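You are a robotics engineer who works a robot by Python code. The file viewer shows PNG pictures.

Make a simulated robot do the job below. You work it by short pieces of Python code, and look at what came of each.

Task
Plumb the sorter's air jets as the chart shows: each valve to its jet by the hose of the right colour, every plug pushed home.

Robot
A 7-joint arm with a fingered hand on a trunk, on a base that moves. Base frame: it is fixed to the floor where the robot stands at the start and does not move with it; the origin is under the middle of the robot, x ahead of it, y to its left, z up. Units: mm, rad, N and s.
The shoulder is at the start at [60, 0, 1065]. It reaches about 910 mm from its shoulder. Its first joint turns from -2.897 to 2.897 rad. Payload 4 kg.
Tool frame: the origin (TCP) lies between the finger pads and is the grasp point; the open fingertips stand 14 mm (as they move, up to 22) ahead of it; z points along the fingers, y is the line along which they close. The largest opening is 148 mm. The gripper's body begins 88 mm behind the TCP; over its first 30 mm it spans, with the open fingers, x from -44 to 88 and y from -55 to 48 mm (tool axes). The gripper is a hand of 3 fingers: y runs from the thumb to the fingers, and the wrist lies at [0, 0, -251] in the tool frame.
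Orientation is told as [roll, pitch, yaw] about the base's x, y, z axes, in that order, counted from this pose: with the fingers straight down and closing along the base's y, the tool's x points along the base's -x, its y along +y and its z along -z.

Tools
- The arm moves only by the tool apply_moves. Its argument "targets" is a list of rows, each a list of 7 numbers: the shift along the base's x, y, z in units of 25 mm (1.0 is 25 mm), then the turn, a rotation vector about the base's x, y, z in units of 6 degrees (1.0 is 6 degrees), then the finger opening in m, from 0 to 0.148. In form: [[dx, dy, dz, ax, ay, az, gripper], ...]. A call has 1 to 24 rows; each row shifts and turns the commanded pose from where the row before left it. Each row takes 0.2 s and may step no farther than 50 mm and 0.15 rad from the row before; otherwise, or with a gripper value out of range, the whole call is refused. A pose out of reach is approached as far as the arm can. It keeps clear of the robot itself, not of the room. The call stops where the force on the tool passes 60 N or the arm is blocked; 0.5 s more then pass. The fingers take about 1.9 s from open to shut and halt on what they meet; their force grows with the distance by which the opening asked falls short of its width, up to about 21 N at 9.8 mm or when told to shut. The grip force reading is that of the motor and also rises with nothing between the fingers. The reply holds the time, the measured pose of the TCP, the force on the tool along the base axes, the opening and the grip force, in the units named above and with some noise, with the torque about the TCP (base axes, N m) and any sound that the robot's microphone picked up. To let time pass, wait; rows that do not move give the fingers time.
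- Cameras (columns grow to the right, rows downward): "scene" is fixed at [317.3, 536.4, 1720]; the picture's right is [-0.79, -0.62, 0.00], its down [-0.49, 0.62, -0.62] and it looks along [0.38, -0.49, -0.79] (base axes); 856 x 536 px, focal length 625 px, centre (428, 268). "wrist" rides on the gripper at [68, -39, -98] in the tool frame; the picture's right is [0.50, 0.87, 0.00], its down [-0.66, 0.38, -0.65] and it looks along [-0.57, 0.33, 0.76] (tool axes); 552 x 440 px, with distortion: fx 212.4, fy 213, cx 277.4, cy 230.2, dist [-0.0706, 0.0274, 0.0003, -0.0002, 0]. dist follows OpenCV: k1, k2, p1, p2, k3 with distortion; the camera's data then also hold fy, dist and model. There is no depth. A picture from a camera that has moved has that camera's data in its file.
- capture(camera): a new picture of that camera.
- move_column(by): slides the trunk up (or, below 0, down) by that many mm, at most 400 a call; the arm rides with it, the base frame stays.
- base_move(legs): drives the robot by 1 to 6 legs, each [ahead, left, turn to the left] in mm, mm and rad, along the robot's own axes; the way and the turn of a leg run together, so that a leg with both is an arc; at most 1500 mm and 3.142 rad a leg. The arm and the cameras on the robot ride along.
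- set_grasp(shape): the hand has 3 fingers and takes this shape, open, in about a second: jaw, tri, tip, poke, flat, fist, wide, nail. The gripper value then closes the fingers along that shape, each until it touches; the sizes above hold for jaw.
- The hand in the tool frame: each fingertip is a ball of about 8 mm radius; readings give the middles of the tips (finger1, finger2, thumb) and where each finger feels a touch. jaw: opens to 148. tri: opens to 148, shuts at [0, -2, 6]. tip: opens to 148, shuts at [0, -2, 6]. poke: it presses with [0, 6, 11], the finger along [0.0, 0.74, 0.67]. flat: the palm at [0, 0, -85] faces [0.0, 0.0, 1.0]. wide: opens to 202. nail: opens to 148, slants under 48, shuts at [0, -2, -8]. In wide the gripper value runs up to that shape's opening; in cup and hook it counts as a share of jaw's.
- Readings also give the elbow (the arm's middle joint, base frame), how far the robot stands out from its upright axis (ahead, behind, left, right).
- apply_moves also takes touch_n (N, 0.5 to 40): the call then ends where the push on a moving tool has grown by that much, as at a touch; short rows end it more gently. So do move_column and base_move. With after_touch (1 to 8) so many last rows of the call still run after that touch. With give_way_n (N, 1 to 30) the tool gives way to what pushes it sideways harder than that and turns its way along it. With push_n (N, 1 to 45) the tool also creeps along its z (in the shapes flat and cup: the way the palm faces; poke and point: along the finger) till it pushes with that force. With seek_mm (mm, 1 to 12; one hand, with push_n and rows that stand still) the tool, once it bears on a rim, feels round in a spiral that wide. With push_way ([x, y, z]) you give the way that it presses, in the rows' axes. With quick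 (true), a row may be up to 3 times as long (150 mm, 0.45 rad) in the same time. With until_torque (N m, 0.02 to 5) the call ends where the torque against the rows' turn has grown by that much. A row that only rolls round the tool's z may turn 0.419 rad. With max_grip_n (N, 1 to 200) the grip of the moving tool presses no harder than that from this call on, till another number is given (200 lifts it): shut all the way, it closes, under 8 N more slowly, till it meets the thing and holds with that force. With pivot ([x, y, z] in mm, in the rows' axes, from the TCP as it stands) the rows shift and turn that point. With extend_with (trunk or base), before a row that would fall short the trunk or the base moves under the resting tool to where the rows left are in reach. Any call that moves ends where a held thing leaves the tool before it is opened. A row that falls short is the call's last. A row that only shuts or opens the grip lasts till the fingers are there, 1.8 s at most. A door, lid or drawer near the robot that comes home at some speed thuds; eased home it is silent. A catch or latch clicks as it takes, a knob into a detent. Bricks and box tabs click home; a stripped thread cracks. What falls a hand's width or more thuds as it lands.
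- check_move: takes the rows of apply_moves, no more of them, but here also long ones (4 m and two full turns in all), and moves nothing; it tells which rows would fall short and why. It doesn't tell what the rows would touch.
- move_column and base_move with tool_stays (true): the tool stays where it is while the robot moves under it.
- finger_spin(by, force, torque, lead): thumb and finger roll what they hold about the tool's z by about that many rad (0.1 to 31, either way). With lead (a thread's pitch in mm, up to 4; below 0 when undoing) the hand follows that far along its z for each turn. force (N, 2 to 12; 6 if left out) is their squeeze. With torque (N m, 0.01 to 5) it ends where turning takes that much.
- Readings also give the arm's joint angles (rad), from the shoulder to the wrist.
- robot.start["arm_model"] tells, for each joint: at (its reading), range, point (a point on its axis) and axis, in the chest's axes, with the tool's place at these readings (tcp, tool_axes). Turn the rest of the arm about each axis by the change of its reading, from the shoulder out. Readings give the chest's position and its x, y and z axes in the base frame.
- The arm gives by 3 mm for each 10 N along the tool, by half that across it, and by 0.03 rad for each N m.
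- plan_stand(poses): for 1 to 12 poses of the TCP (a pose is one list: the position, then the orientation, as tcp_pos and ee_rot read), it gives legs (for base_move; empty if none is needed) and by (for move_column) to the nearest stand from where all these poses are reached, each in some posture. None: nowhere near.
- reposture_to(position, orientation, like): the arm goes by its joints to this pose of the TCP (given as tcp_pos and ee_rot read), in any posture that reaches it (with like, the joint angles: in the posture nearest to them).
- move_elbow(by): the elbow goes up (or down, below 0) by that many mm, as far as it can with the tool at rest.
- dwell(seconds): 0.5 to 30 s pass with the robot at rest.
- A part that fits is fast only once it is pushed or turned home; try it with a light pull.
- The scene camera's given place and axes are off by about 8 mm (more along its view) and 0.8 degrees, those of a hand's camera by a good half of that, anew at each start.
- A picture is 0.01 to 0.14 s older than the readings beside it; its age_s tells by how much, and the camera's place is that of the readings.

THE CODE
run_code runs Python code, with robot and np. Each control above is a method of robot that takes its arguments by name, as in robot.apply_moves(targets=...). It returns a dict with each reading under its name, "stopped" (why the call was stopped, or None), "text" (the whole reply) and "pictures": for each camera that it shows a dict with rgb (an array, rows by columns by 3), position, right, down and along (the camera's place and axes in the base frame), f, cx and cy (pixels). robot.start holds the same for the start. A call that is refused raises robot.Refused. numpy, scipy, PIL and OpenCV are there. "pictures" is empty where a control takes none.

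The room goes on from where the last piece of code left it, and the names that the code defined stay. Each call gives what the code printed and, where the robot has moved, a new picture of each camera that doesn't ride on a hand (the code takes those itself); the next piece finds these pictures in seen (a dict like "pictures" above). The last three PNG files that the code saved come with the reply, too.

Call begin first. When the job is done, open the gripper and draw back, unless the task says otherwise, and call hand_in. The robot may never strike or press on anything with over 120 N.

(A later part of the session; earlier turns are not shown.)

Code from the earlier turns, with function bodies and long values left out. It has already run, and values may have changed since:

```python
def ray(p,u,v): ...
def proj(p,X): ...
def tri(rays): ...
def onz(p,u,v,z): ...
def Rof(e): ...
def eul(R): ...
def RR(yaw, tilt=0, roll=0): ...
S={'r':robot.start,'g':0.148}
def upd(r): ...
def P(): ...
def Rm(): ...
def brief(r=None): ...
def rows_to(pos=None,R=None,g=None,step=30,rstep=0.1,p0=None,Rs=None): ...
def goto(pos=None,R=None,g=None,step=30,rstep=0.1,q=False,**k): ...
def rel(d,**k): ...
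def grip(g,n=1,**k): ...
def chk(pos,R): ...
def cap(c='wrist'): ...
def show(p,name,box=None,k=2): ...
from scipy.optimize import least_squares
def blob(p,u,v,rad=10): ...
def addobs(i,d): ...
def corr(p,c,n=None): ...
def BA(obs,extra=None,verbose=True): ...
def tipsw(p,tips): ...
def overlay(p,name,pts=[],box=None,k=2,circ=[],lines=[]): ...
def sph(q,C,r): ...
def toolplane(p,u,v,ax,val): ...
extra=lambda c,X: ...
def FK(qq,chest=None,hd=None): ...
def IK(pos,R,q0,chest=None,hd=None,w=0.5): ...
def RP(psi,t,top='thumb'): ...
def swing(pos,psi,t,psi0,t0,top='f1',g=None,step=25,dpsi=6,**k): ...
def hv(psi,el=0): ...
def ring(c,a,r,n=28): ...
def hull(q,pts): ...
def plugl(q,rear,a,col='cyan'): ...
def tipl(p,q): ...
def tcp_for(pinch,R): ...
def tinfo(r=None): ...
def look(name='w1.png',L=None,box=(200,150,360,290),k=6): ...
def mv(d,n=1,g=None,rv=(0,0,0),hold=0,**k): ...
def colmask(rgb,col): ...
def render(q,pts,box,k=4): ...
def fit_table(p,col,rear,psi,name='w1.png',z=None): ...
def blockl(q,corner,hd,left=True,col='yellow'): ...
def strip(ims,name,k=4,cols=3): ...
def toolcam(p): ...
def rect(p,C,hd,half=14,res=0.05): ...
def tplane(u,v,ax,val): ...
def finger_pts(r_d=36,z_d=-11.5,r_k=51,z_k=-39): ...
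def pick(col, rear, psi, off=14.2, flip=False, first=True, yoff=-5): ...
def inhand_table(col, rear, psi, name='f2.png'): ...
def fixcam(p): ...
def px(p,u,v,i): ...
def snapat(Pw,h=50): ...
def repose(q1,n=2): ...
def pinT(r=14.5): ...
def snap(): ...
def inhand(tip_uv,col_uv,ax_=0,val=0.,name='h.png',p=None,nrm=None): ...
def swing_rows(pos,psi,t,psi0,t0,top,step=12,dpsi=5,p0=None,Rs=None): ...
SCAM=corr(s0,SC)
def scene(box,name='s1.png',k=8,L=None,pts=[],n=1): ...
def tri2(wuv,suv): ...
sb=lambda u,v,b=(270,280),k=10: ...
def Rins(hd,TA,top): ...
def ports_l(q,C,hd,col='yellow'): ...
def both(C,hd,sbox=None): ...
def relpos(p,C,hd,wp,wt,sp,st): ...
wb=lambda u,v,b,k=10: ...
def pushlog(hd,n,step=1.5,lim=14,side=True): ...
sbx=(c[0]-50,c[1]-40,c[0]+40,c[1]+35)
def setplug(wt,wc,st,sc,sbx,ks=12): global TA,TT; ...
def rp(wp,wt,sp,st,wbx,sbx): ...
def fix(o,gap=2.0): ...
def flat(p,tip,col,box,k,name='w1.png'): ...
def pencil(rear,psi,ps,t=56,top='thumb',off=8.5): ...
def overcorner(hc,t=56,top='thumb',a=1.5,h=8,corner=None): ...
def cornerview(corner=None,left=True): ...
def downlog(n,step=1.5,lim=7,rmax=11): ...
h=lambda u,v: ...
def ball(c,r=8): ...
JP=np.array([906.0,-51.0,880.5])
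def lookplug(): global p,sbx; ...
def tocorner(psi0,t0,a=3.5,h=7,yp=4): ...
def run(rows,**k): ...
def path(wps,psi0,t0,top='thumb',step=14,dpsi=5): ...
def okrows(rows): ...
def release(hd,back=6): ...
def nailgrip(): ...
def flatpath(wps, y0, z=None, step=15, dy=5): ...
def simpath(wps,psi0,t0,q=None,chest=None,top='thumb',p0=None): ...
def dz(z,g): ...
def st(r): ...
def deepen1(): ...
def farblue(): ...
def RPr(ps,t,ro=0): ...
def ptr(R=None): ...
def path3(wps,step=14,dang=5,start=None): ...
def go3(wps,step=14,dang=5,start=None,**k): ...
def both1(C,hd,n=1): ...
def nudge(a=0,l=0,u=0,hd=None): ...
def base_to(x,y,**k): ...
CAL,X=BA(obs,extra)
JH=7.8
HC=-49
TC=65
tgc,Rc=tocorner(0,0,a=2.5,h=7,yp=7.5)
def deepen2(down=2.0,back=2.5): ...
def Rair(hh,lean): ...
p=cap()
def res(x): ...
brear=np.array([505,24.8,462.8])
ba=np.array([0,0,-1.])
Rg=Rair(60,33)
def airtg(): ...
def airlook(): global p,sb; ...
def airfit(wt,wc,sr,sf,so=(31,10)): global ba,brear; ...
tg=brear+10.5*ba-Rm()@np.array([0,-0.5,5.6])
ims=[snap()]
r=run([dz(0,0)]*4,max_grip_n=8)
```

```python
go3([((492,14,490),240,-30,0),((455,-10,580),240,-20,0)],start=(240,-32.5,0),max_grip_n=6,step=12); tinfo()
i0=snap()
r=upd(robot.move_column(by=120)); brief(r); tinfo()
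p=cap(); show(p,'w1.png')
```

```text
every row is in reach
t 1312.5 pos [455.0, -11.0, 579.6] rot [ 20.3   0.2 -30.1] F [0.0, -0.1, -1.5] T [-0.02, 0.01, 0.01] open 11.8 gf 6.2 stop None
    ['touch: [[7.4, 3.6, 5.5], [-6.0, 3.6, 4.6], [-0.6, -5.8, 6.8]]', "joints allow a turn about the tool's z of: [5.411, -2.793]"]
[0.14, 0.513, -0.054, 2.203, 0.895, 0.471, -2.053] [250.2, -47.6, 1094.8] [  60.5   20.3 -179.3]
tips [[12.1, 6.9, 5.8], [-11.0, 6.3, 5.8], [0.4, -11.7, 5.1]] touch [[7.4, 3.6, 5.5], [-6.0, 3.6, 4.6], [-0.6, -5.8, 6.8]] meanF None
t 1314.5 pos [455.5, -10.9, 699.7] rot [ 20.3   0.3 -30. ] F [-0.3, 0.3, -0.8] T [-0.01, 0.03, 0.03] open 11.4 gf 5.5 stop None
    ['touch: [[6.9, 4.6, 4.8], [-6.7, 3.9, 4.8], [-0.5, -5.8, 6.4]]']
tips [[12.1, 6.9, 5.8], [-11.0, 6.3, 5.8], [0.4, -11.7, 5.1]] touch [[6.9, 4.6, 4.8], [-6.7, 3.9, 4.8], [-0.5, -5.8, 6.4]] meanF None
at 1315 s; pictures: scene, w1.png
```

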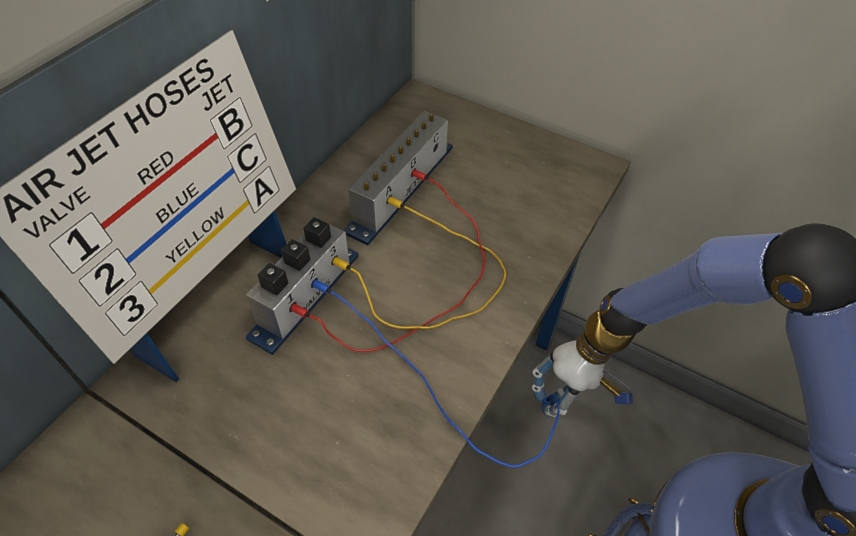

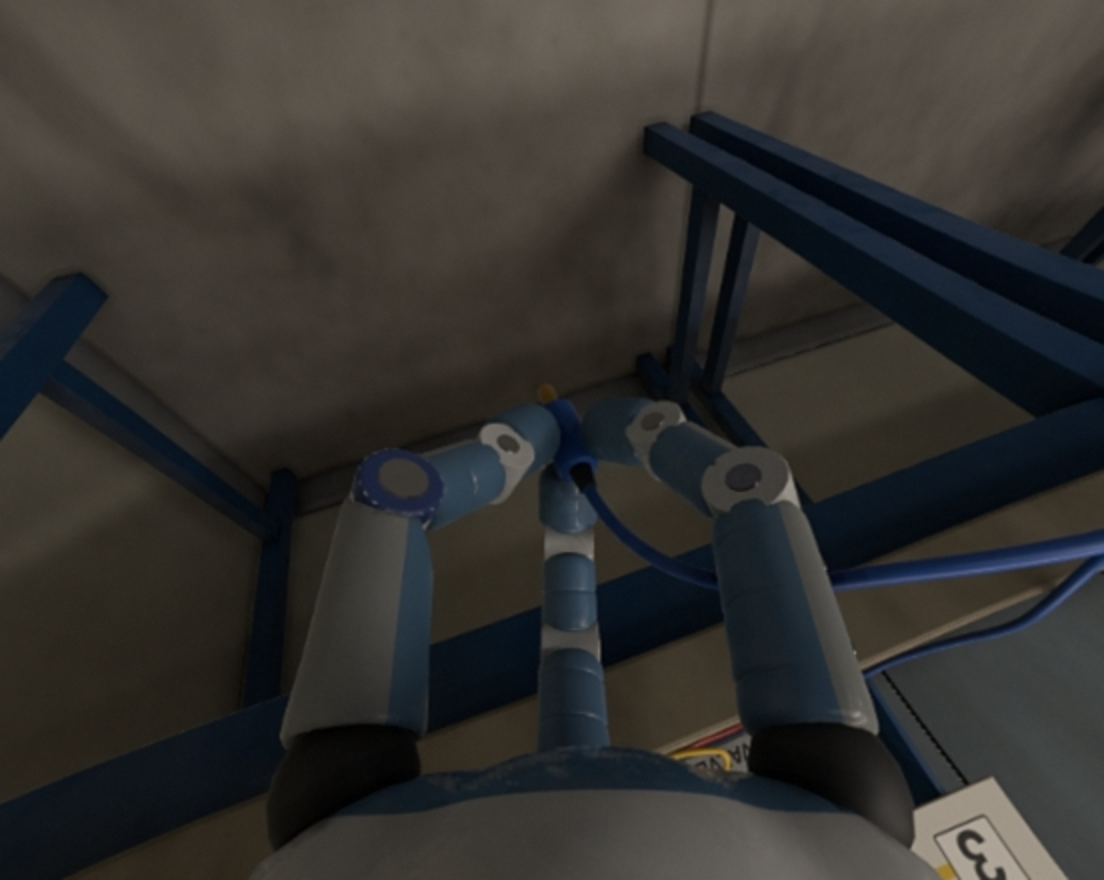

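```python
r=upd(robot.move_column(by=128)); brief(r); tinfo(); print(r['chest position'])
go3([((460,-10,900),255,-10,0),((500,-10,960),275,0,0)],start=(240,-20,0),step=14); tinfo()
w=[((560,-20,960),295,15),((640,-30,950),311,40),((680,-20,945),311,56)]
q=simpath(w,275,0)
ch=np.array([207,-35,1066.])
q=simpath([(tgc+[-8,8,20],311,56),(tgc,311,65)],311,56,q=q,chest=ch,p0=np.array([680+212,-20-17,945]))
w3=[((890,-36,918),311,58),((868,-60,935),318,52),((850,-180,940),342,55),((850,-285,895),367.8,70),(X['C']-65*hv(7.8),367.8,78),(X['C']-25*hv(7.8),367.8,80)]
q=simpath(w3,311,65,q=q,chest=ch,p0=tgc)
```

```text
t 1316.6 pos [455.7, -11.8, 827.0] rot [ 20.3   0.3 -30. ] F [0.2, -1.1, 0.5] T [0.0, 0.03, 0.01] open 11.5 gf 5.7 stop None
    ['touch: [[7.0, 4.1, 5.5], [-5.8, 4.5, 5.0], [0.7, -6.2, 5.9]]']
tips [[12.1, 6.9, 5.8], [-11.0, 6.3, 5.8], [0.4, -11.7, 5.1]] touch [[7.0, 4.1, 5.5], [-5.8, 4.5, 5.0], [0.7, -6.2, 5.9]] meanF None
[-5.3, -19.4, 1066.3]
every row is in reach
t 1319.6 pos [501.1, -10.7, 960.8] rot [-0.1 -0.2  5.2] F [0.2, -0.2, -0.2] T [0.02, -0.02, 0.01] open 11.5 gf 6.2 stop None
    ['touch: [[7.2, 4.1, 5.3], [-5.8, 4.3, 4.8], [0.0, -6.2, 7.9]]', "joints allow a turn about the tool's z of: [5.585, -1.396]"]
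[-0.248, 0.387, -0.279, 1.803, 0.126, 0.963, -1.749] [213.6, 10.2, 1366.7] [-8.9  0.2 76. ]
tips [[12.1, 6.9, 5.8], [-11.0, 6.3, 5.8], [0.4, -11.7, 5.1]] touch [[7.2, 4.1, 5.3], [-5.8, 4.3, 4.8], [0.0, -6.2, 7.9]] meanF None
[560 -20 960] 295 15 [-0.35  0.5  -0.3   1.66 -0.13  0.91 -1.84] 0.0
[640 -30 950] 311 40 [-0.6   0.66 -0.51  1.67 -0.55  0.6  -1.64] 0.0
[680 -20 945] 311 56 [-0.82  0.91 -0.76  1.59 -0.71  0.54 -1.32] 0.0
[895. -39. 924.] 311 56 [-0.8   0.96 -0.76  1.59 -0.71  0.5  -1.28] 0.0
[903. -47. 904.] 311 65 [-0.91  1.16 -0.91  1.59 -0.75  0.44 -1.07] 0.0
[890 -36 918] 311 58 [-0.86  1.   -0.81  1.61 -0.72  0.48 -1.22] 0.0
[868 -60 935] 318 52 [-0.83  0.82 -0.82  1.8  -0.8   0.29 -1.33] 0.0
[ 850 -180  940] 342 55 [-0.73  1.03 -1.25  2.08 -0.74 -0.72 -1.68] 0.0
[ 850 -285  895] 367.8 70 [-0.12  1.33 -1.11  1.84 -0.53 -1.57 -2.1 ] 0.0
[ 872. -287.  842.] 367.8 78 [-0.03  1.47 -0.96  1.69 -0.32 -1.59 -2.22] 0.0
[ 911. -282.  842.] 367.8 80 [-0.02  1.48 -0.93  1.56 -0.28 -1.5  -2.2 ] 0.0
at 1320 s; pictures: scene
```

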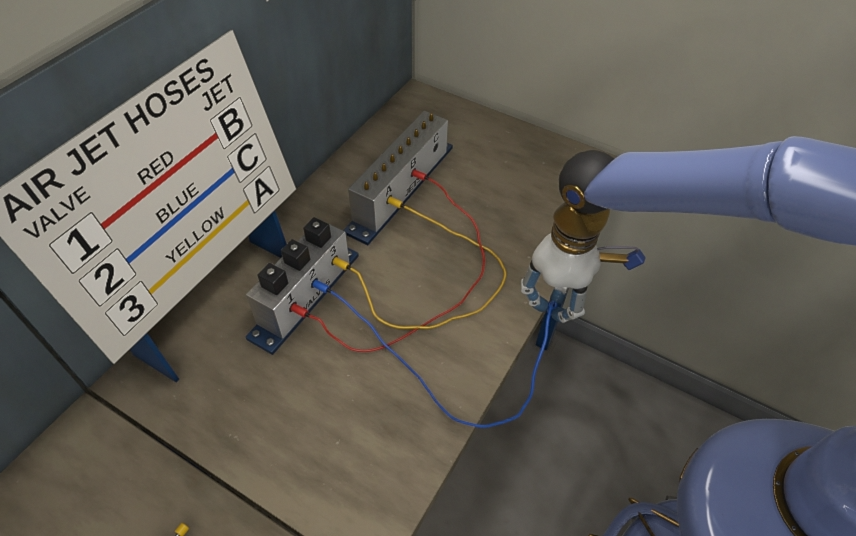

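```python
go3([((560,-20,960),295,15,0),((610,-35,950),311,45,0)],start=(275,0,0)); tinfo()
base_to(203,-45); tinfo()
p=cap(); show(p,'w1.png')
```

```text
every row is in reach
t 1322.3 pos [609.6, -31.8, 949.8] rot [-45.    0.1  41.1] F [-0.4, -0.1, -0.8] T [0.01, 0.02, 0.01] open 10.9 gf 6.2 stop None
    ['touch: [[6.9, 3.9, 4.9], [-6.5, 4.2, 5.1], [0.8, -5.6, 6.4]]', "joints allow a turn about the tool's z of: [5.934, -1.745]"]
[-0.778, 0.637, -0.663, 1.843, -0.709, 0.511, -1.422] [232.0, 121.8, 1317.0] [-49.   45.   -0.1]
tips [[11.8, 6.8, 4.6], [-11.0, 6.3, 5.8], [0.3, -11.9, 5.1]] touch [[6.9, 3.9, 4.9], [-6.5, 4.2, 5.1], [0.8, -5.6, 6.4]] meanF None
t 1324.6 pos [818.2, -57.8, 951.5] rot [-45.2   0.1  41.1] F [0.4, 0.1, 0.0] T [-0.04, -0.05, 0.04] open 10.9 gf 5.7 stop None
    ['touch: [[7.6, 4.2, 4.8], [-4.7, 3.8, 4.9], [0.1, -6.2, 7.8]]']
[207.6, -43.0, -0.001] [-0.78, 0.639, -0.667, 1.845, -0.71, 0.51, -1.419]
tips [[11.8, 6.8, 4.6], [-11.0, 6.3, 5.8], [0.4, -12.1, 5.2]] touch [[7.6, 4.2, 4.8], [-4.7, 3.8, 4.9], [0.1, -6.2, 7.8]] meanF None
at 1325 s; pictures: scene, w1.png
```

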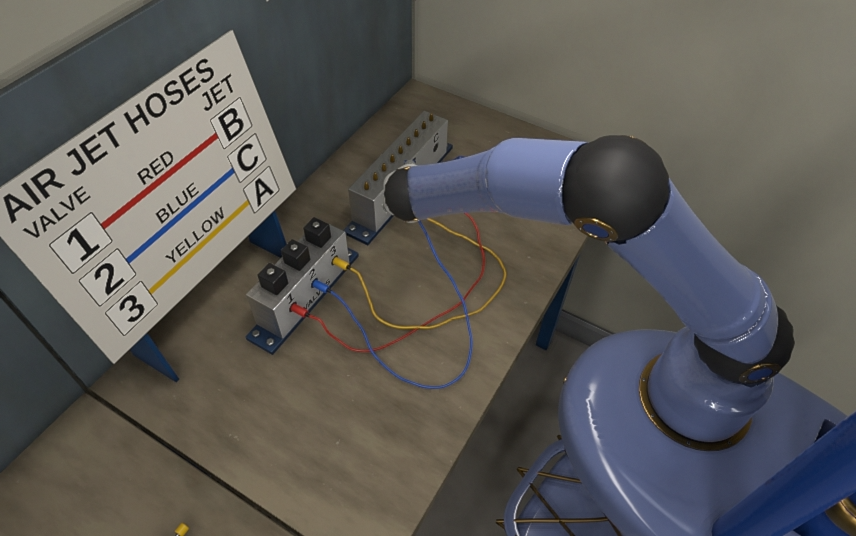

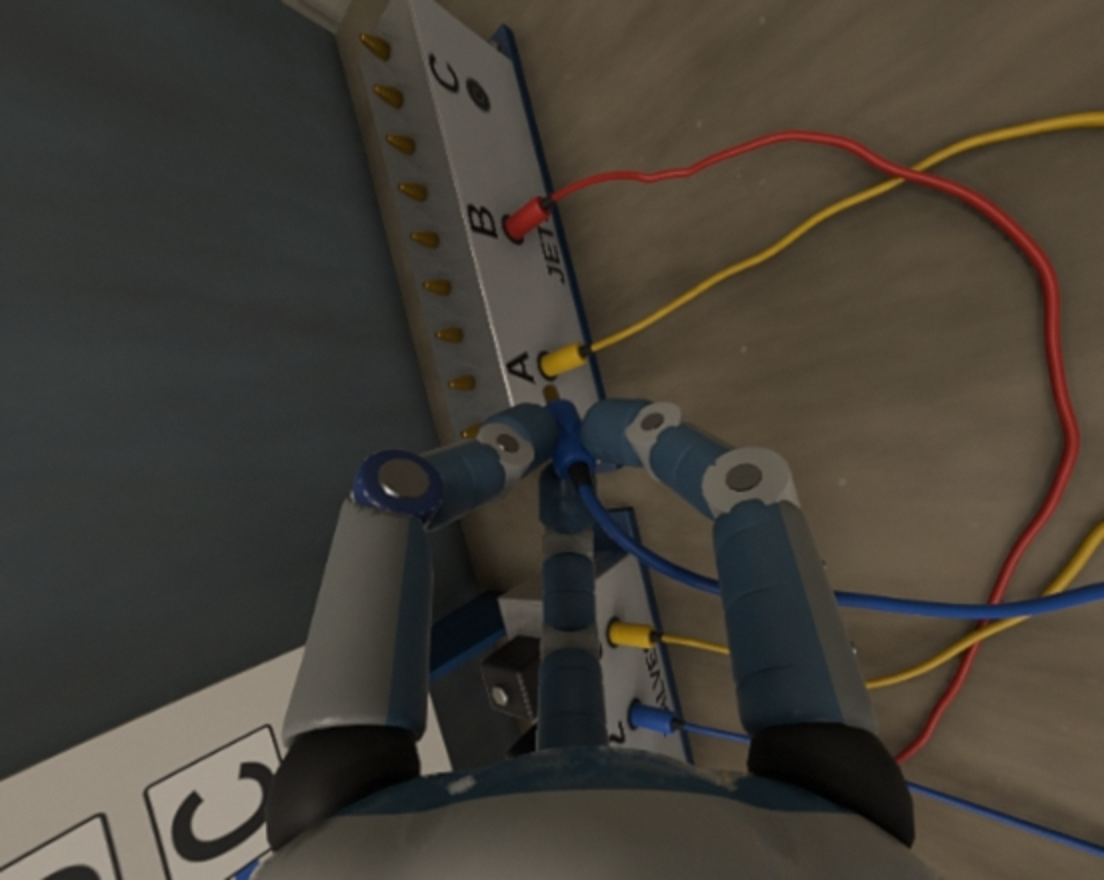

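```python
hov=np.array([900.3,-45.7,903.0])
go3([((860,-25,940),-49,52,0),(hov+[-8,8,18],HC,58,0),(hov+[0,0,3],HC,TC,0)],step=10)
mv(hov-P(),1,hold=3); print(S['r']['joint angles'])
p=cap(); overlay(p,'w1.png',box=(215,165,345,305),k=7,lines=blockl(corr(fixcam(p),CAL),JP,JH),pts=[(proj(corr(fixcam(p),CAL),X['A']),'lime')])
```

```text
every row is in reach
t 1327.4 pos [899.4, -45.6, 904.7] rot [-64.9  -0.2  41.3] F [-1.0, 0.2, -0.2] T [0.02, -0.01, 0.01] open 10.8 gf 5.7 stop None
    ['touch: [[6.5, 5.7, 5.6], [-5.8, 3.3, 4.9], [0.1, -6.2, 6.8]]', "joints allow a turn about the tool's z of: [5.411, -2.094]"]
[-0.897, 1.133, -0.862, 1.578, -0.822, 0.482, -1.026] [486.7, 181.9, 1188.6] [-48.7  64.9   0.2]
t 1328.3 pos [901.3, -45.5, 903.0] rot [-64.9  -0.1  41.4] F [0.2, 0.1, -0.2] T [-0.03, -0.01, -0.03] open 10.8 gf 5.6 stop None
    ['mean force: [0.12, -0.31, 0.08]', 'touch: [[6.7, 5.0, 5.0], [-6.3, 4.5, 5.3], [0.5, -5.6, 7.2]]', "joints allow a turn about the tool's z of: [5.411, -2.094]"]
tips [[11.8, 6.8, 4.6], [-11.0, 6.3, 5.8], [0.4, -12.1, 5.2]] touch [[6.7, 5.0, 5.0], [-6.3, 4.5, 5.3], [0.5, -5.6, 7.2]] meanF [0.12, -0.31, 0.08]
[-0.895, 1.138, -0.862, 1.574, -0.822, 0.48, -1.023]
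at 1328 s; pictures: scene, w1.png
```

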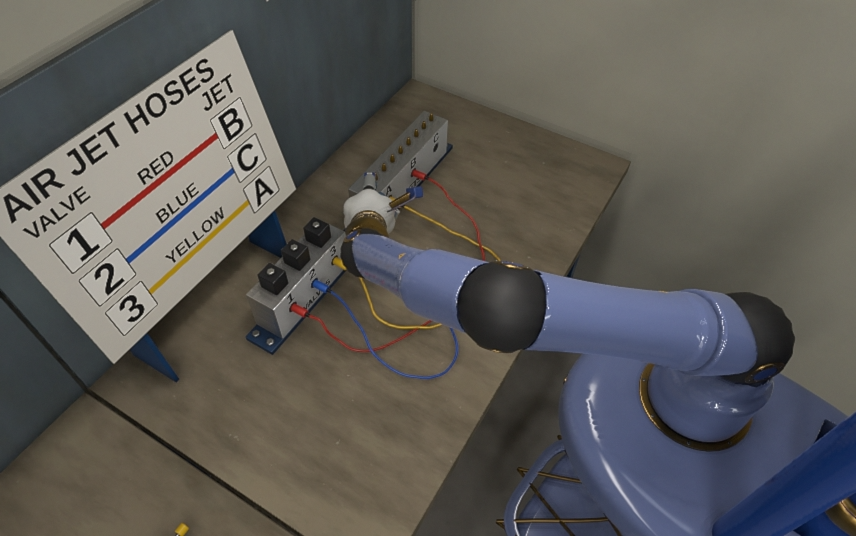

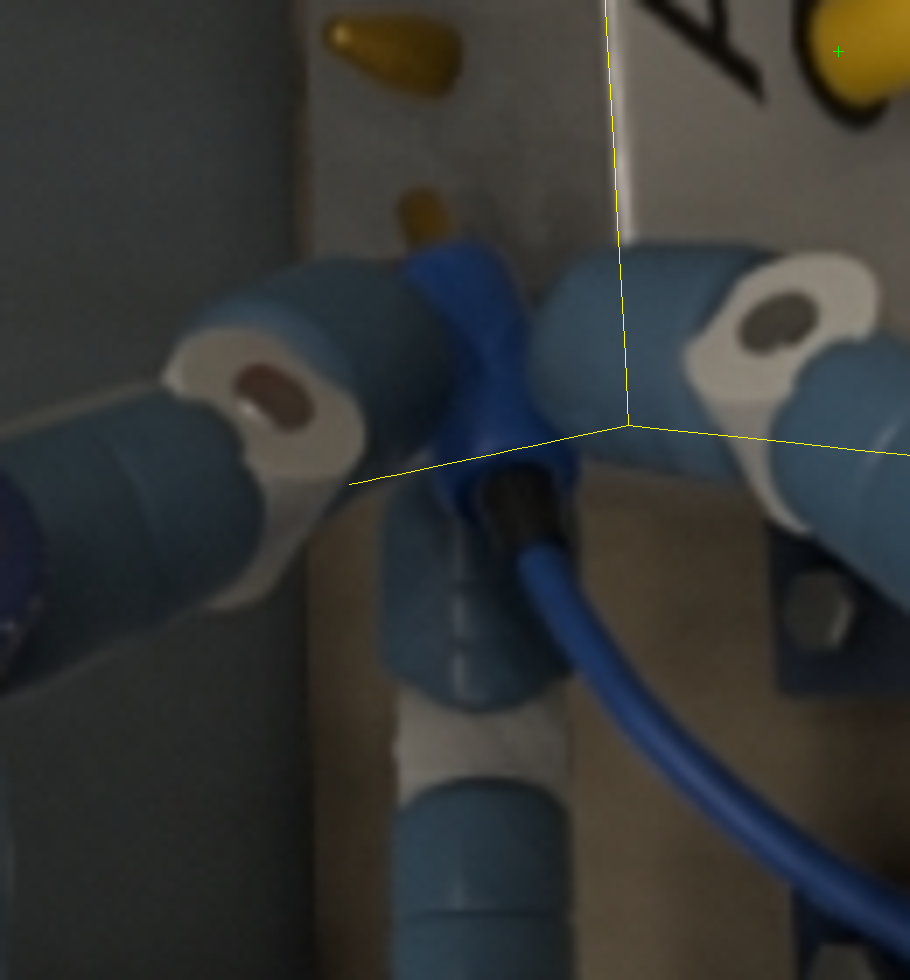

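```python
ims=[]
r=run([dz(-1.2,0)]*10,touch_n=2.5); st(r); ims.append(snap())
for i in range(5):
    r=run([dz(-1.2,0)]+[dz(0,0)]*3); st(r); ims.append(snap())
    if r['mean force'][2]>5.5 or P()[2]<891.5: break
strip(ims,'w1.png',k=4,cols=3)
```

```text
[902.0, -44.9, 894.1] F [-1.1, 0.4, 2.6] op 11.5 gf 6.4 [[11.5, 6.1, 5.5], [-11.0, 6.3, 5.8], [0.4, -12.1, 5.2]] [[6.7, 4.3, 5.7], [-6.5, 4.7, 4.9], [0.2, -7.1, 6.4]] STOP
[902.2, -45.1, 893.7] F [-0.5, 0.15, 2.49] op 11.5 gf 6.1 [[11.5, 6.1, 5.5], [-11.0, 6.3, 5.8], [-0.2, -13.3, 5.0]] [[7.0, 3.9, 4.5], [-6.2, 3.5, 4.4], [0.1, -6.7, 6.3]] None
[901.3, -44.8, 892.3] F [-0.39, 0.13, 4.52] op 12.5 gf 6.3 [[11.5, 6.1, 5.5], [-11.1, 5.7, 4.5], [-0.2, -13.3, 5.0]] [[7.1, 4.2, 4.6], [-5.7, 3.9, 5.3], [0.5, -8.3, 6.8]] None
[901.5, -44.1, 892.7] F [0.81, 0.21, 5.09] op 12.2 gf 6.5 [[11.5, 6.1, 5.5], [-11.1, 5.7, 4.5], [-0.2, -13.3, 5.0]] [[6.9, 3.7, 4.1], [-5.8, 4.5, 5.9], [-0.1, -8.1, 7.2]] None
[901.8, -45.0, 891.8] F [0.02, 0.53, 6.31] op 12.6 gf 6.0 [[11.5, 6.1, 5.5], [-11.1, 5.7, 4.5], [-0.2, -13.3, 5.0]] [[7.7, 4.3, 3.9], [-5.3, 4.5, 4.8], [0.0, -7.3, 8.1]] None
at 1335 s; pictures: scene, w1.png
```

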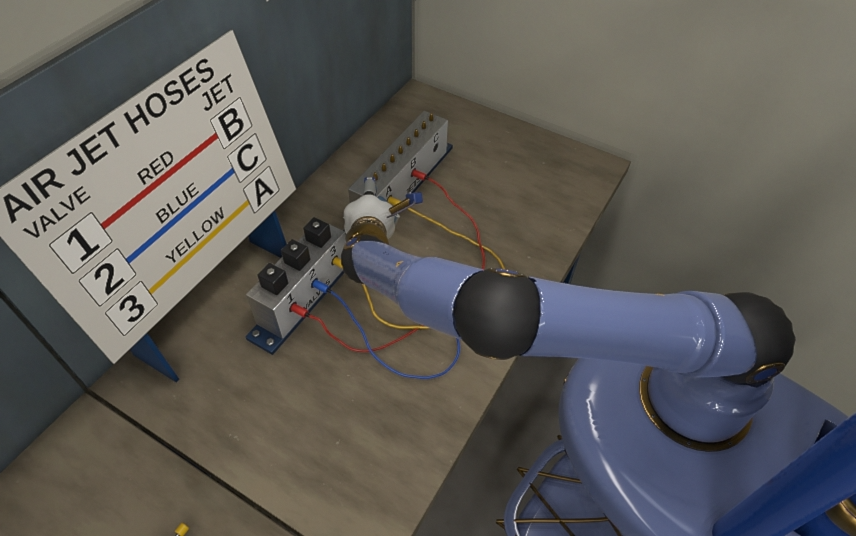

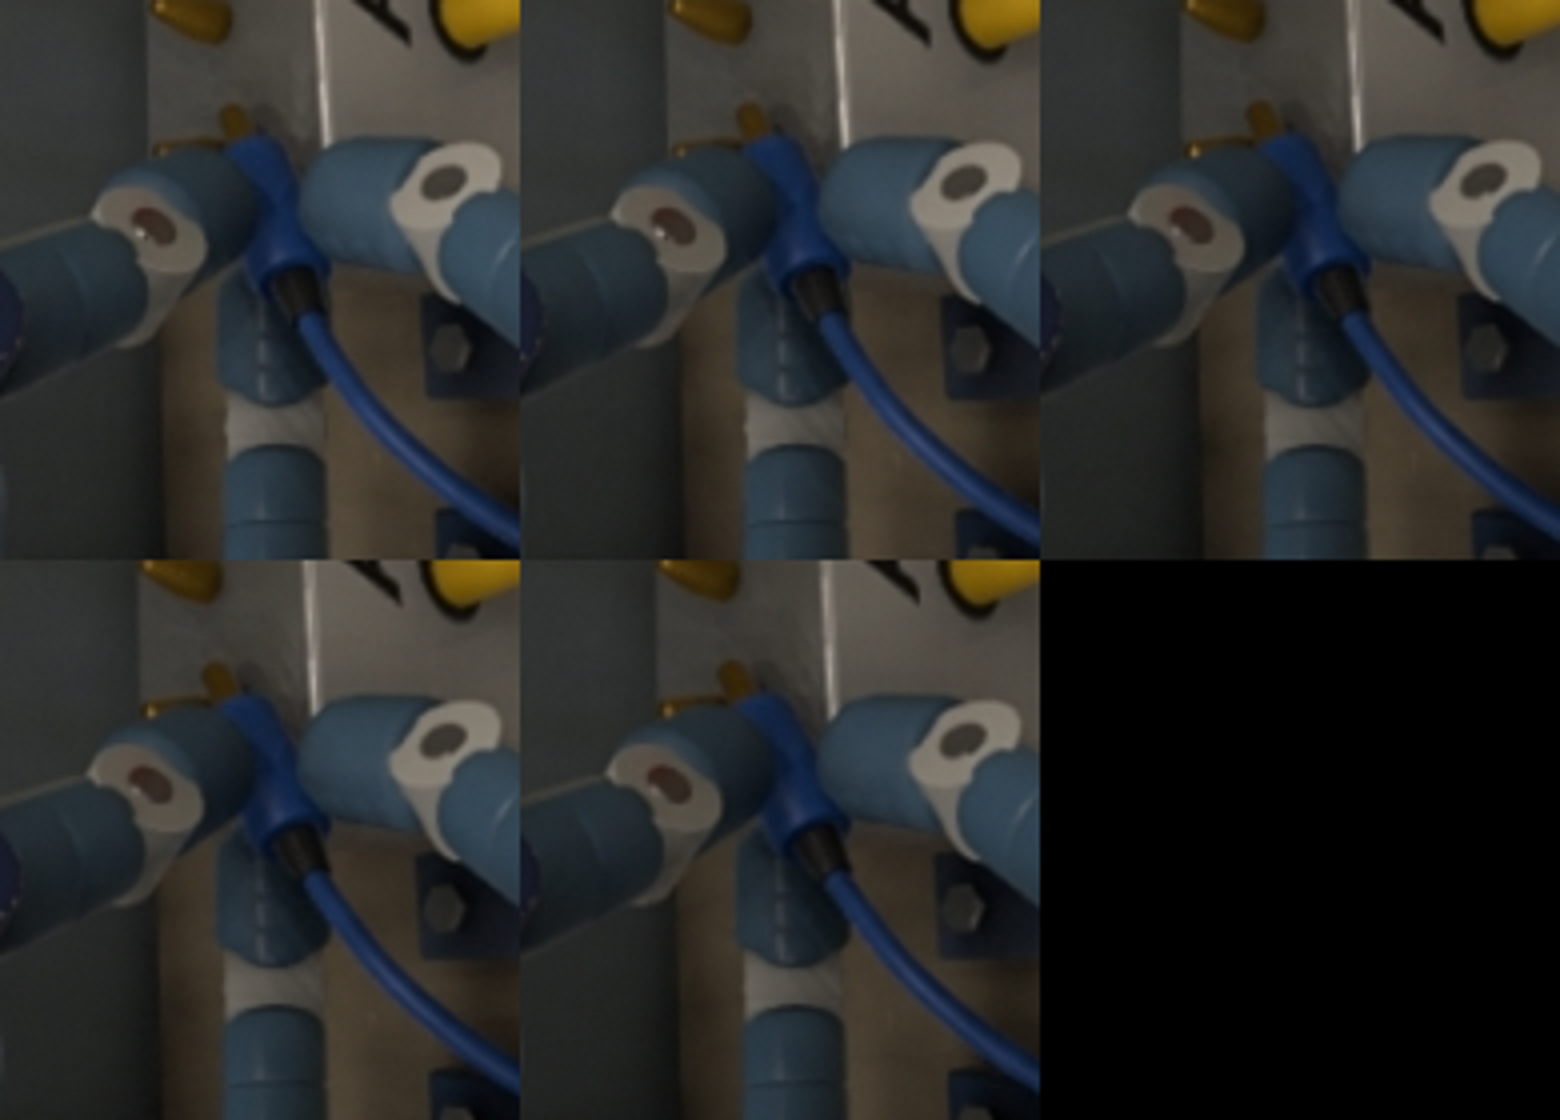

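```python
ims=[]
r=run([dz(-1.0,0),dz(-.5,.0175)]+[dz(0,.0175)]*3); st(r); ims.append(snap())
r=run([dz(0,0)]*4,max_grip_n=6); st(r); ims.append(snap())
b=(-4*hv(HC)+[0,0,7])/25/5
r=run([[*map(float,b),0,0,0,0]]*5+[dz(0,0)]*2); st(r); ims.append(snap())
r=run([dz(0,0)]*4,max_grip_n=12); st(r); ims.append(snap())
strip(ims,'w1.png',k=4,cols=2)
```

```text
[901.3, -44.1, 886.9] F [-0.57, 0.78, 5.07] op 17.4 gf 0.0 [[14.3, 6.8, 5.6], [-12.5, 6.5, 5.9], [-0.2, -16.9, 5.4]] [None, None, [-0.2, -12.1, 7.6]] None
[901.6, -45.2, 888.1] F [-0.63, 0.2, 3.35] op 13.6 gf 6.1 [[9.8, 6.1, 5.9], [-7.3, 5.2, 5.7], [-0.5, -18.4, 5.9]] [[6.0, 2.9, 5.9], [-3.7, 1.0, 4.7], [0.0, -12.9, 7.7]] None
[899.4, -42.1, 893.8] F [0.02, 0.34, -0.34] op 14.0 gf 6.1 [[11.2, 5.2, 5.0], [-8.2, 4.0, 4.1], [-0.5, -18.4, 5.9]] [[5.1, 0.8, 4.2], [-3.7, -0.1, 3.1], [0.4, -13.2, 7.3]] None
[899.4, -42.1, 893.8] F [0.15, -0.02, -0.12] op 13.4 gf 12.3 [[9.4, 3.6, 5.7], [-7.5, 2.7, 5.5], [-0.5, -18.4, 5.9]] [[5.2, 1.3, 4.0], [-4.5, 0.2, 4.3], [0.0, -13.5, 7.0]] None
at 1340 s; pictures: scene, w1.png
```

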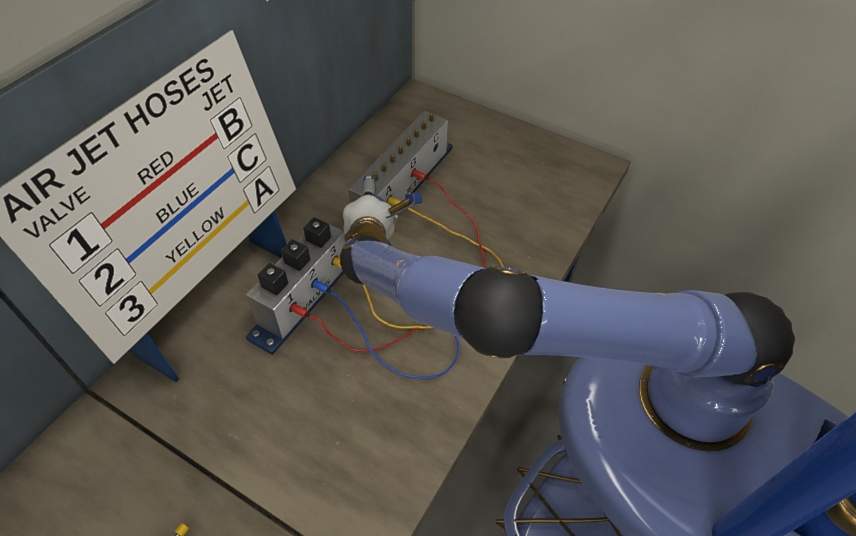

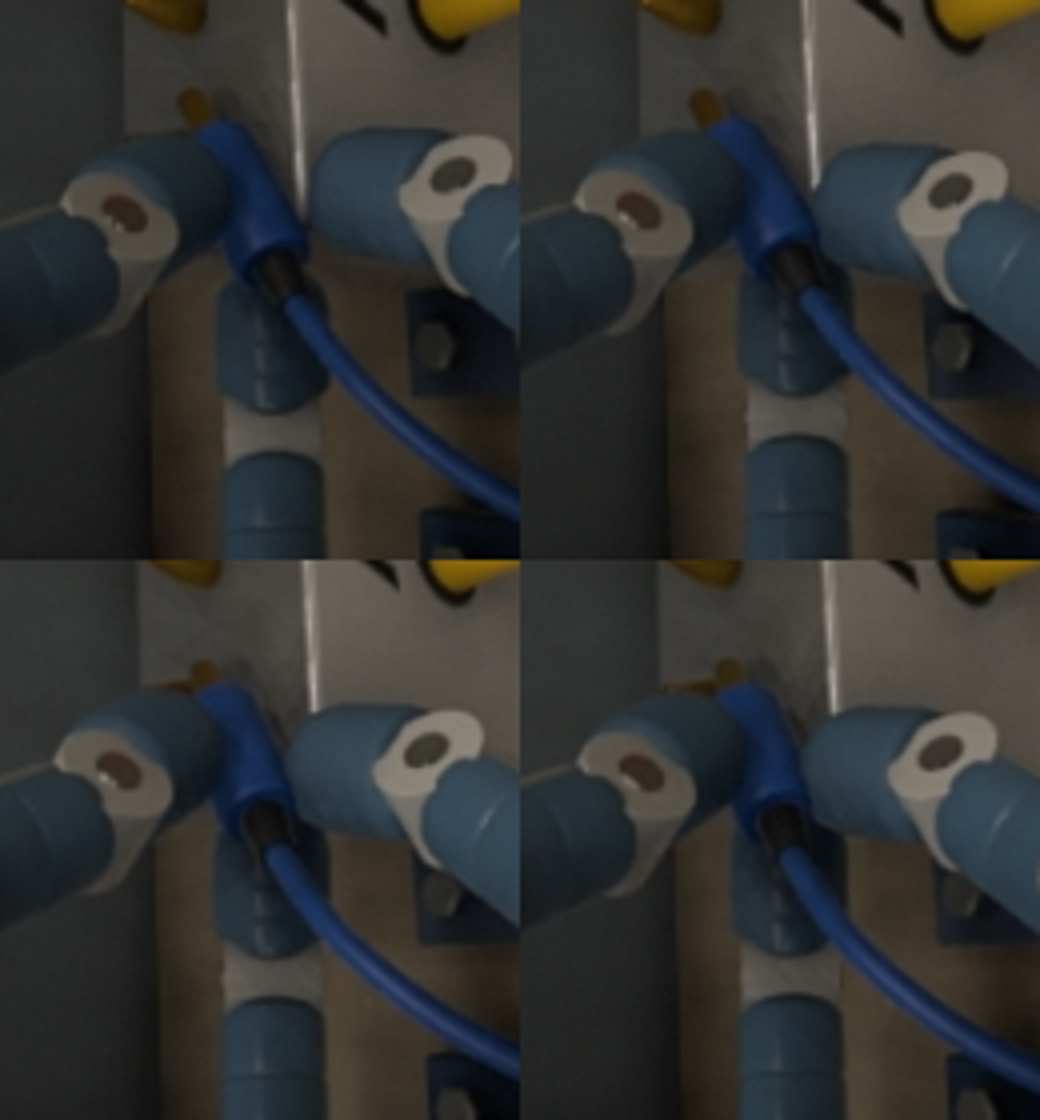

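```python
C=X['C']; HD=JH
wps=[((890,-36,918),-49,58,0),((868,-60,935),-42,52,0),((850,-180,940),-18,55,0),((850,-285,895),7.8,70,0),(C-68*hv(7.8)+[0,0,5],7.8,78,0)]
print(okrows(path3(wps)))
go3(wps[:2],max_grip_n=6); tinfo(); i0=snap()
go3(wps[2:4]); tinfo(); i1=snap()
strip([i0,i1],'w2.png',k=5,cols=2)
scene((320,80,620,310),k=4)
```

```text
every row is in reach
True
every row is in reach
t 1341.9 pos [869.3, -58.7, 935.1] rot [-52.    0.2  47.7] F [-0.5, -0.4, 0.0] T [0.0, 0.01, 0.02] open 14.5 gf 6.2 stop None
    ['touch: [[5.6, 1.7, 4.3], [-4.1, -0.2, 4.6], [0.5, -13.3, 6.7]]', "joints allow a turn about the tool's z of: [5.934, -1.92]"]
[-0.798, 0.805, -0.749, 1.773, -0.857, 0.351, -1.288] [465.7, 124.1, 1281.3] [-42.5  52.   -0.3]
tips [[9.5, 5.5, 4.5], [-9.3, 4.2, 5.4], [-0.5, -18.4, 5.9]] touch [[5.6, 1.7, 4.3], [-4.1, -0.2, 4.6], [0.5, -13.3, 6.7]] meanF None
every row is in reach
t 1346.1 pos [851.8, -286.8, 895.8] rot [-70.1  -0.2  97.7] F [0.3, 0.5, -1.1] T [-0.01, -0.01, 0.02] open 14.8 gf 5.5 stop None
    ['touch: [[6.7, 0.5, 3.9], [-5.0, -0.2, 5.1], [0.1, -12.0, 6.6]]', "joints allow a turn about the tool's z of: [6.283, -1.571]"]
[-0.176, 1.415, -1.194, 1.852, -0.45, -1.611, -2.016] [600.6, -20.3, 1102.3] [ 7.8 70.1  0.2]
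tips [[9.8, 3.4, 5.2], [-9.3, 4.2, 5.4], [-0.1, -17.8, 4.8]] touch [[6.7, 0.5, 3.9], [-5.0, -0.2, 5.1], [0.1, -12.0, 6.6]] meanF None
at 1346 s; pictures: scene, w2.png, s1.png
```

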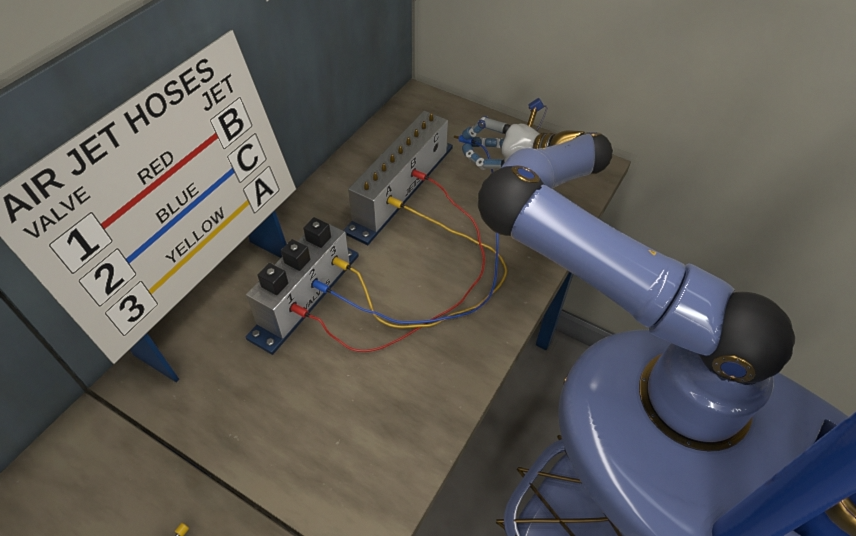

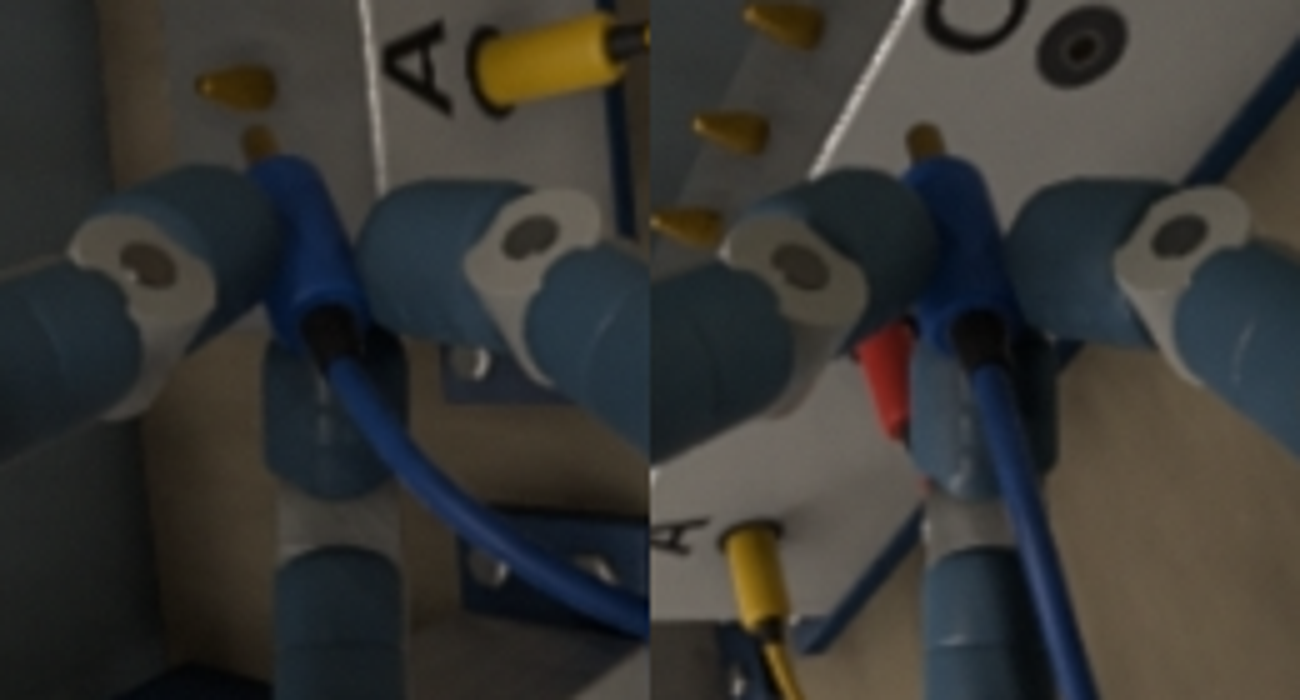

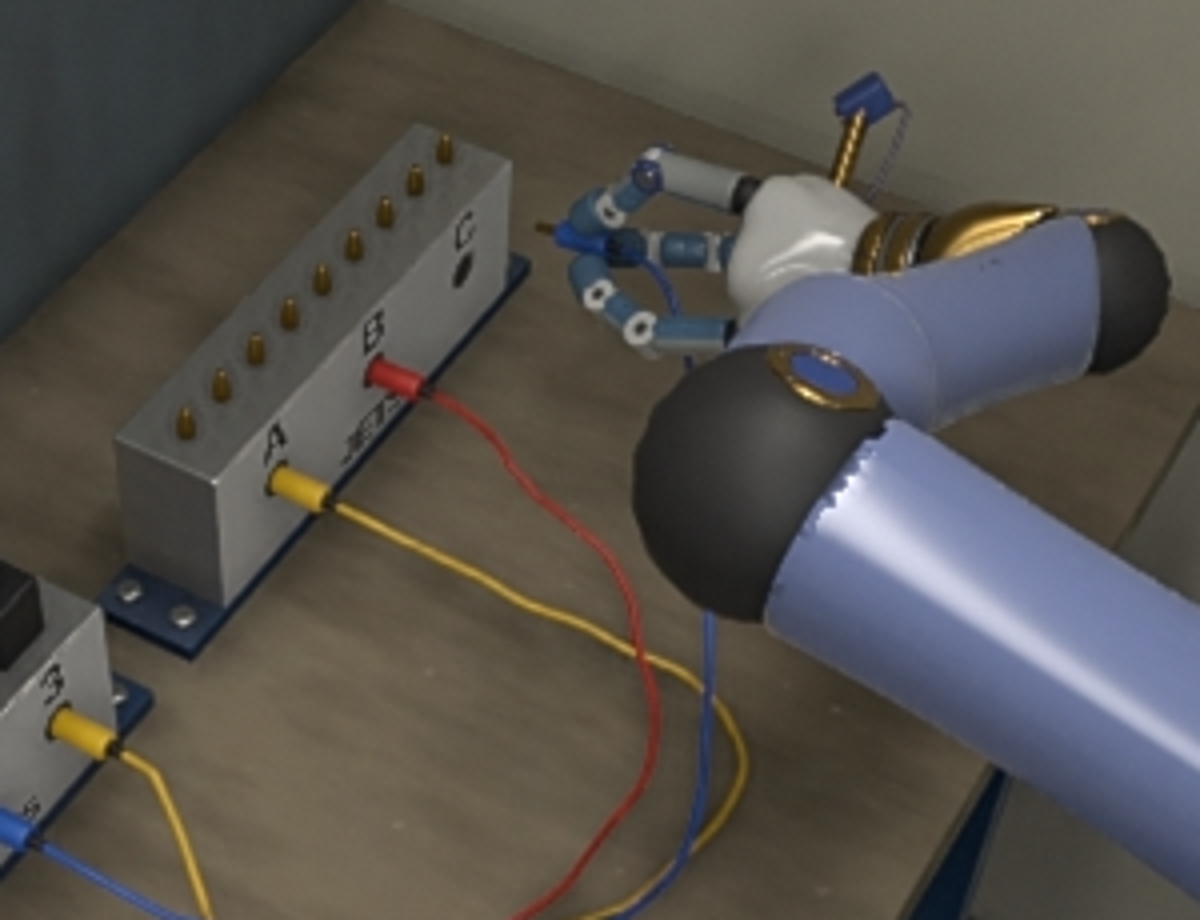

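```python
go3(wps[4:])
r=run([dz(0,0)]*4,max_grip_n=7); st(r)
lookplug()
```

```text
every row is in reach
t 1347.3 pos [865.8, -287.6, 846.2] rot [-78.2   0.2  97.9] F [0.3, 0.3, -0.7] T [-0.01, -0.05, 0.0] open 13.8 gf 5.8 stop None
    ['touch: [[6.6, -0.1, 6.0], [-5.8, 0.4, 4.5], [0.1, -12.6, 6.0]]', "joints allow a turn about the tool's z of: [6.283, -1.396]"]
[-0.099, 1.527, -1.035, 1.731, -0.236, -1.634, -2.14] [606.0, -43.0, 1061.6] [ 7.8 78.2 -0.2]
[866.2, -287.7, 846.3] F [-0.04, -0.16, -0.1] op 14.2 gf 7.2 [[10.0, 4.8, 5.6], [-9.3, 4.2, 5.4], [0.3, -17.0, 4.8]] [[5.7, 1.0, 3.8], [-5.1, -0.5, 4.7], [-0.1, -11.4, 5.8]] None
(np.int64(416), np.int64(119), np.int64(496), np.int64(199))
at 1348 s; pictures: scene, w1.png, s1.png
```

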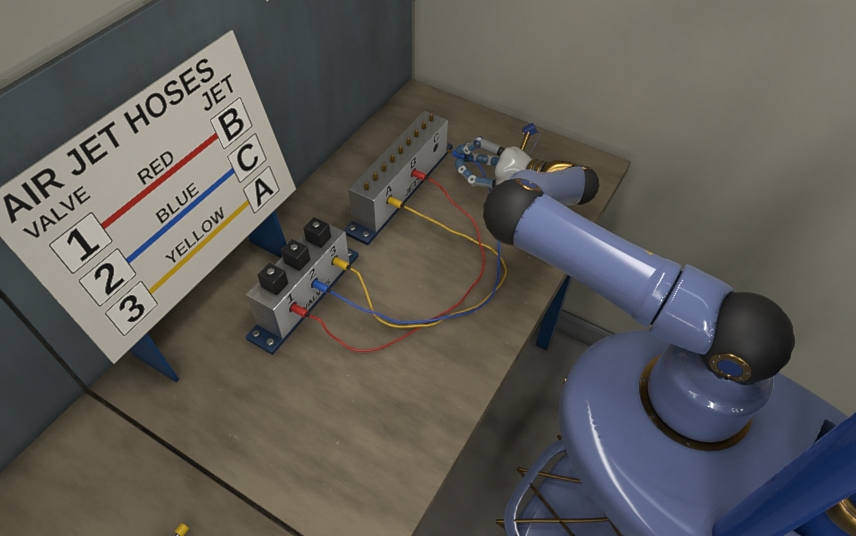

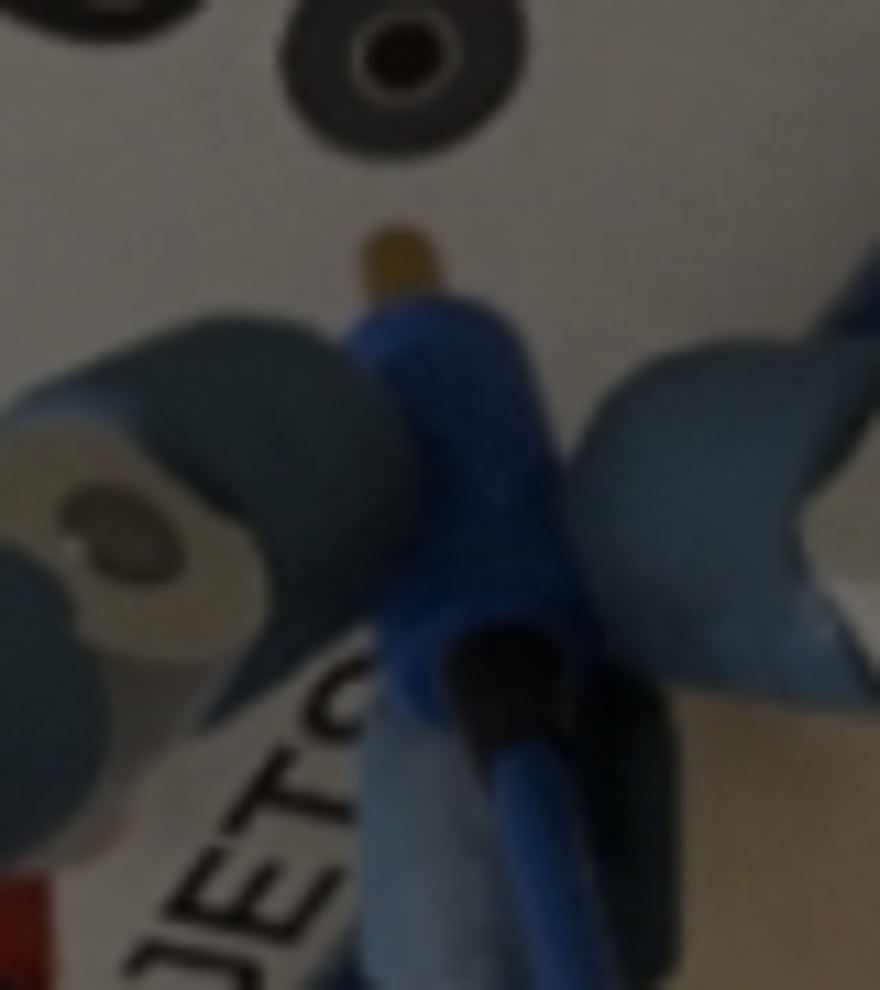

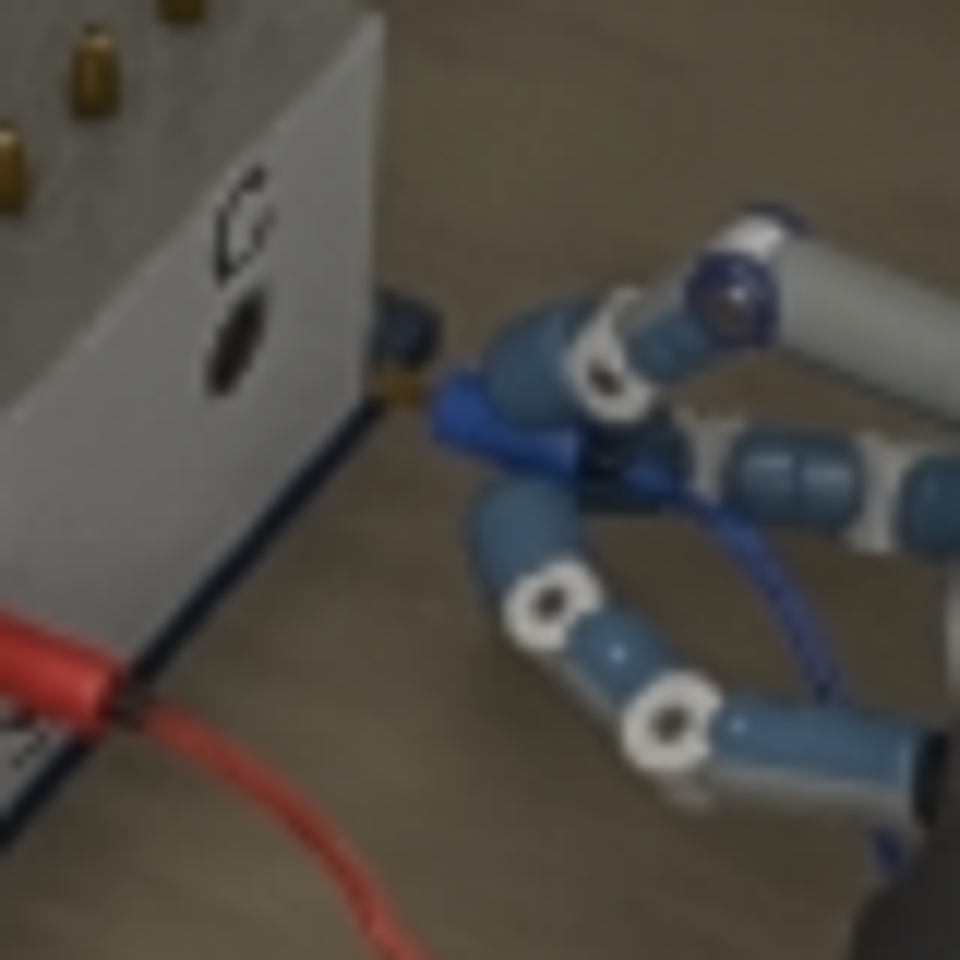

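```python
wt,wc,st_,sc=(398,254),(522,755),(378,383),(622,470)
t,e1=tri2(wb(*wt,(235,170),11),wb(*st_,sbx,12)); c,e2=tri2(wb(*wc,(235,170),11),wb(*sc,sbx,12))
a=(t-c)/np.linalg.norm(t-c); print(t,c,e1,e2,np.linalg.norm(t-c),a)
TT=t+0.5*a; TA=a
Ri=Rins(HD,TA,'thumb'); tg=C-8*hv(HD)-Ri@TT; print(tg,ptr(Ri))
if okrows(rows_to(tg,Ri)+[[*map(float,26*hv(HD)/25),0,0,0,0]]) and 47<np.linalg.norm(t-c)<52:
    goto(tg,Ri,step=8,rstep=.03,touch_n=4); mv([0,0,0],3); print(S['r']['joint angles'])
    p=both(C,HD)
```

```text
[-1.23 -9.85 40.83] [-0.34 -1.33 -6.32] 0.7 0.3 47.91830568244739 [-0.02 -0.18  0.98]
[ 886.26 -285.97  839.06] (np.float64(6.755966409498213), np.float64(79.76320386019536), np.float64(0.09203187189916986))
every row is in reach
t 1349.5 pos [887.3, -288.4, 837.3] rot [-79.4  -0.2  96.6] F [0.5, 0.2, 0.6] T [0.0, -0.01, -0.01] open 14.3 gf 7.1 stop None
    ['touch: [[5.0, 1.9, 2.8], [-3.7, -0.1, 4.5], [-0.3, -10.4, 6.1]]', "joints allow a turn about the tool's z of: [6.283, -1.396]"]
t 1350.1 pos [887.3, -288.2, 837.7] rot [-79.4  -0.2  96.6] F [0.4, 0.3, 0.3] T [0.01, 0.01, 0.01] open 14.3 gf 7.2 stop None
    ['mean force: [-0.2, 0.3, 0.17]', 'touch: [[4.8, 1.1, 3.5], [-3.2, 0.3, 4.7], [0.1, -10.6, 4.8]]', "joints allow a turn about the tool's z of: [6.283, -1.396]"]
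tips [[8.4, 5.4, 4.7], [-9.3, 4.2, 5.4], [0.3, -17.0, 4.8]] touch [[4.8, 1.1, 3.5], [-3.2, 0.3, 4.7], [0.1, -10.6, 4.8]] meanF [-0.2, 0.3, 0.17]
[-0.096, 1.539, -1.005, 1.658, -0.192, -1.56, -2.143]
tip rel port: ahead -7.3 left -2.5 up -1.7 axis [ 7.66 -0.41]
wbox (np.int64(225), np.int64(151), np.int64(315), np.int64(251))
sbox (np.int64(415), np.int64(121), np.int64(485), np.int64(181))
at 1350 s; pictures: scene, w1.png, s1.png
```

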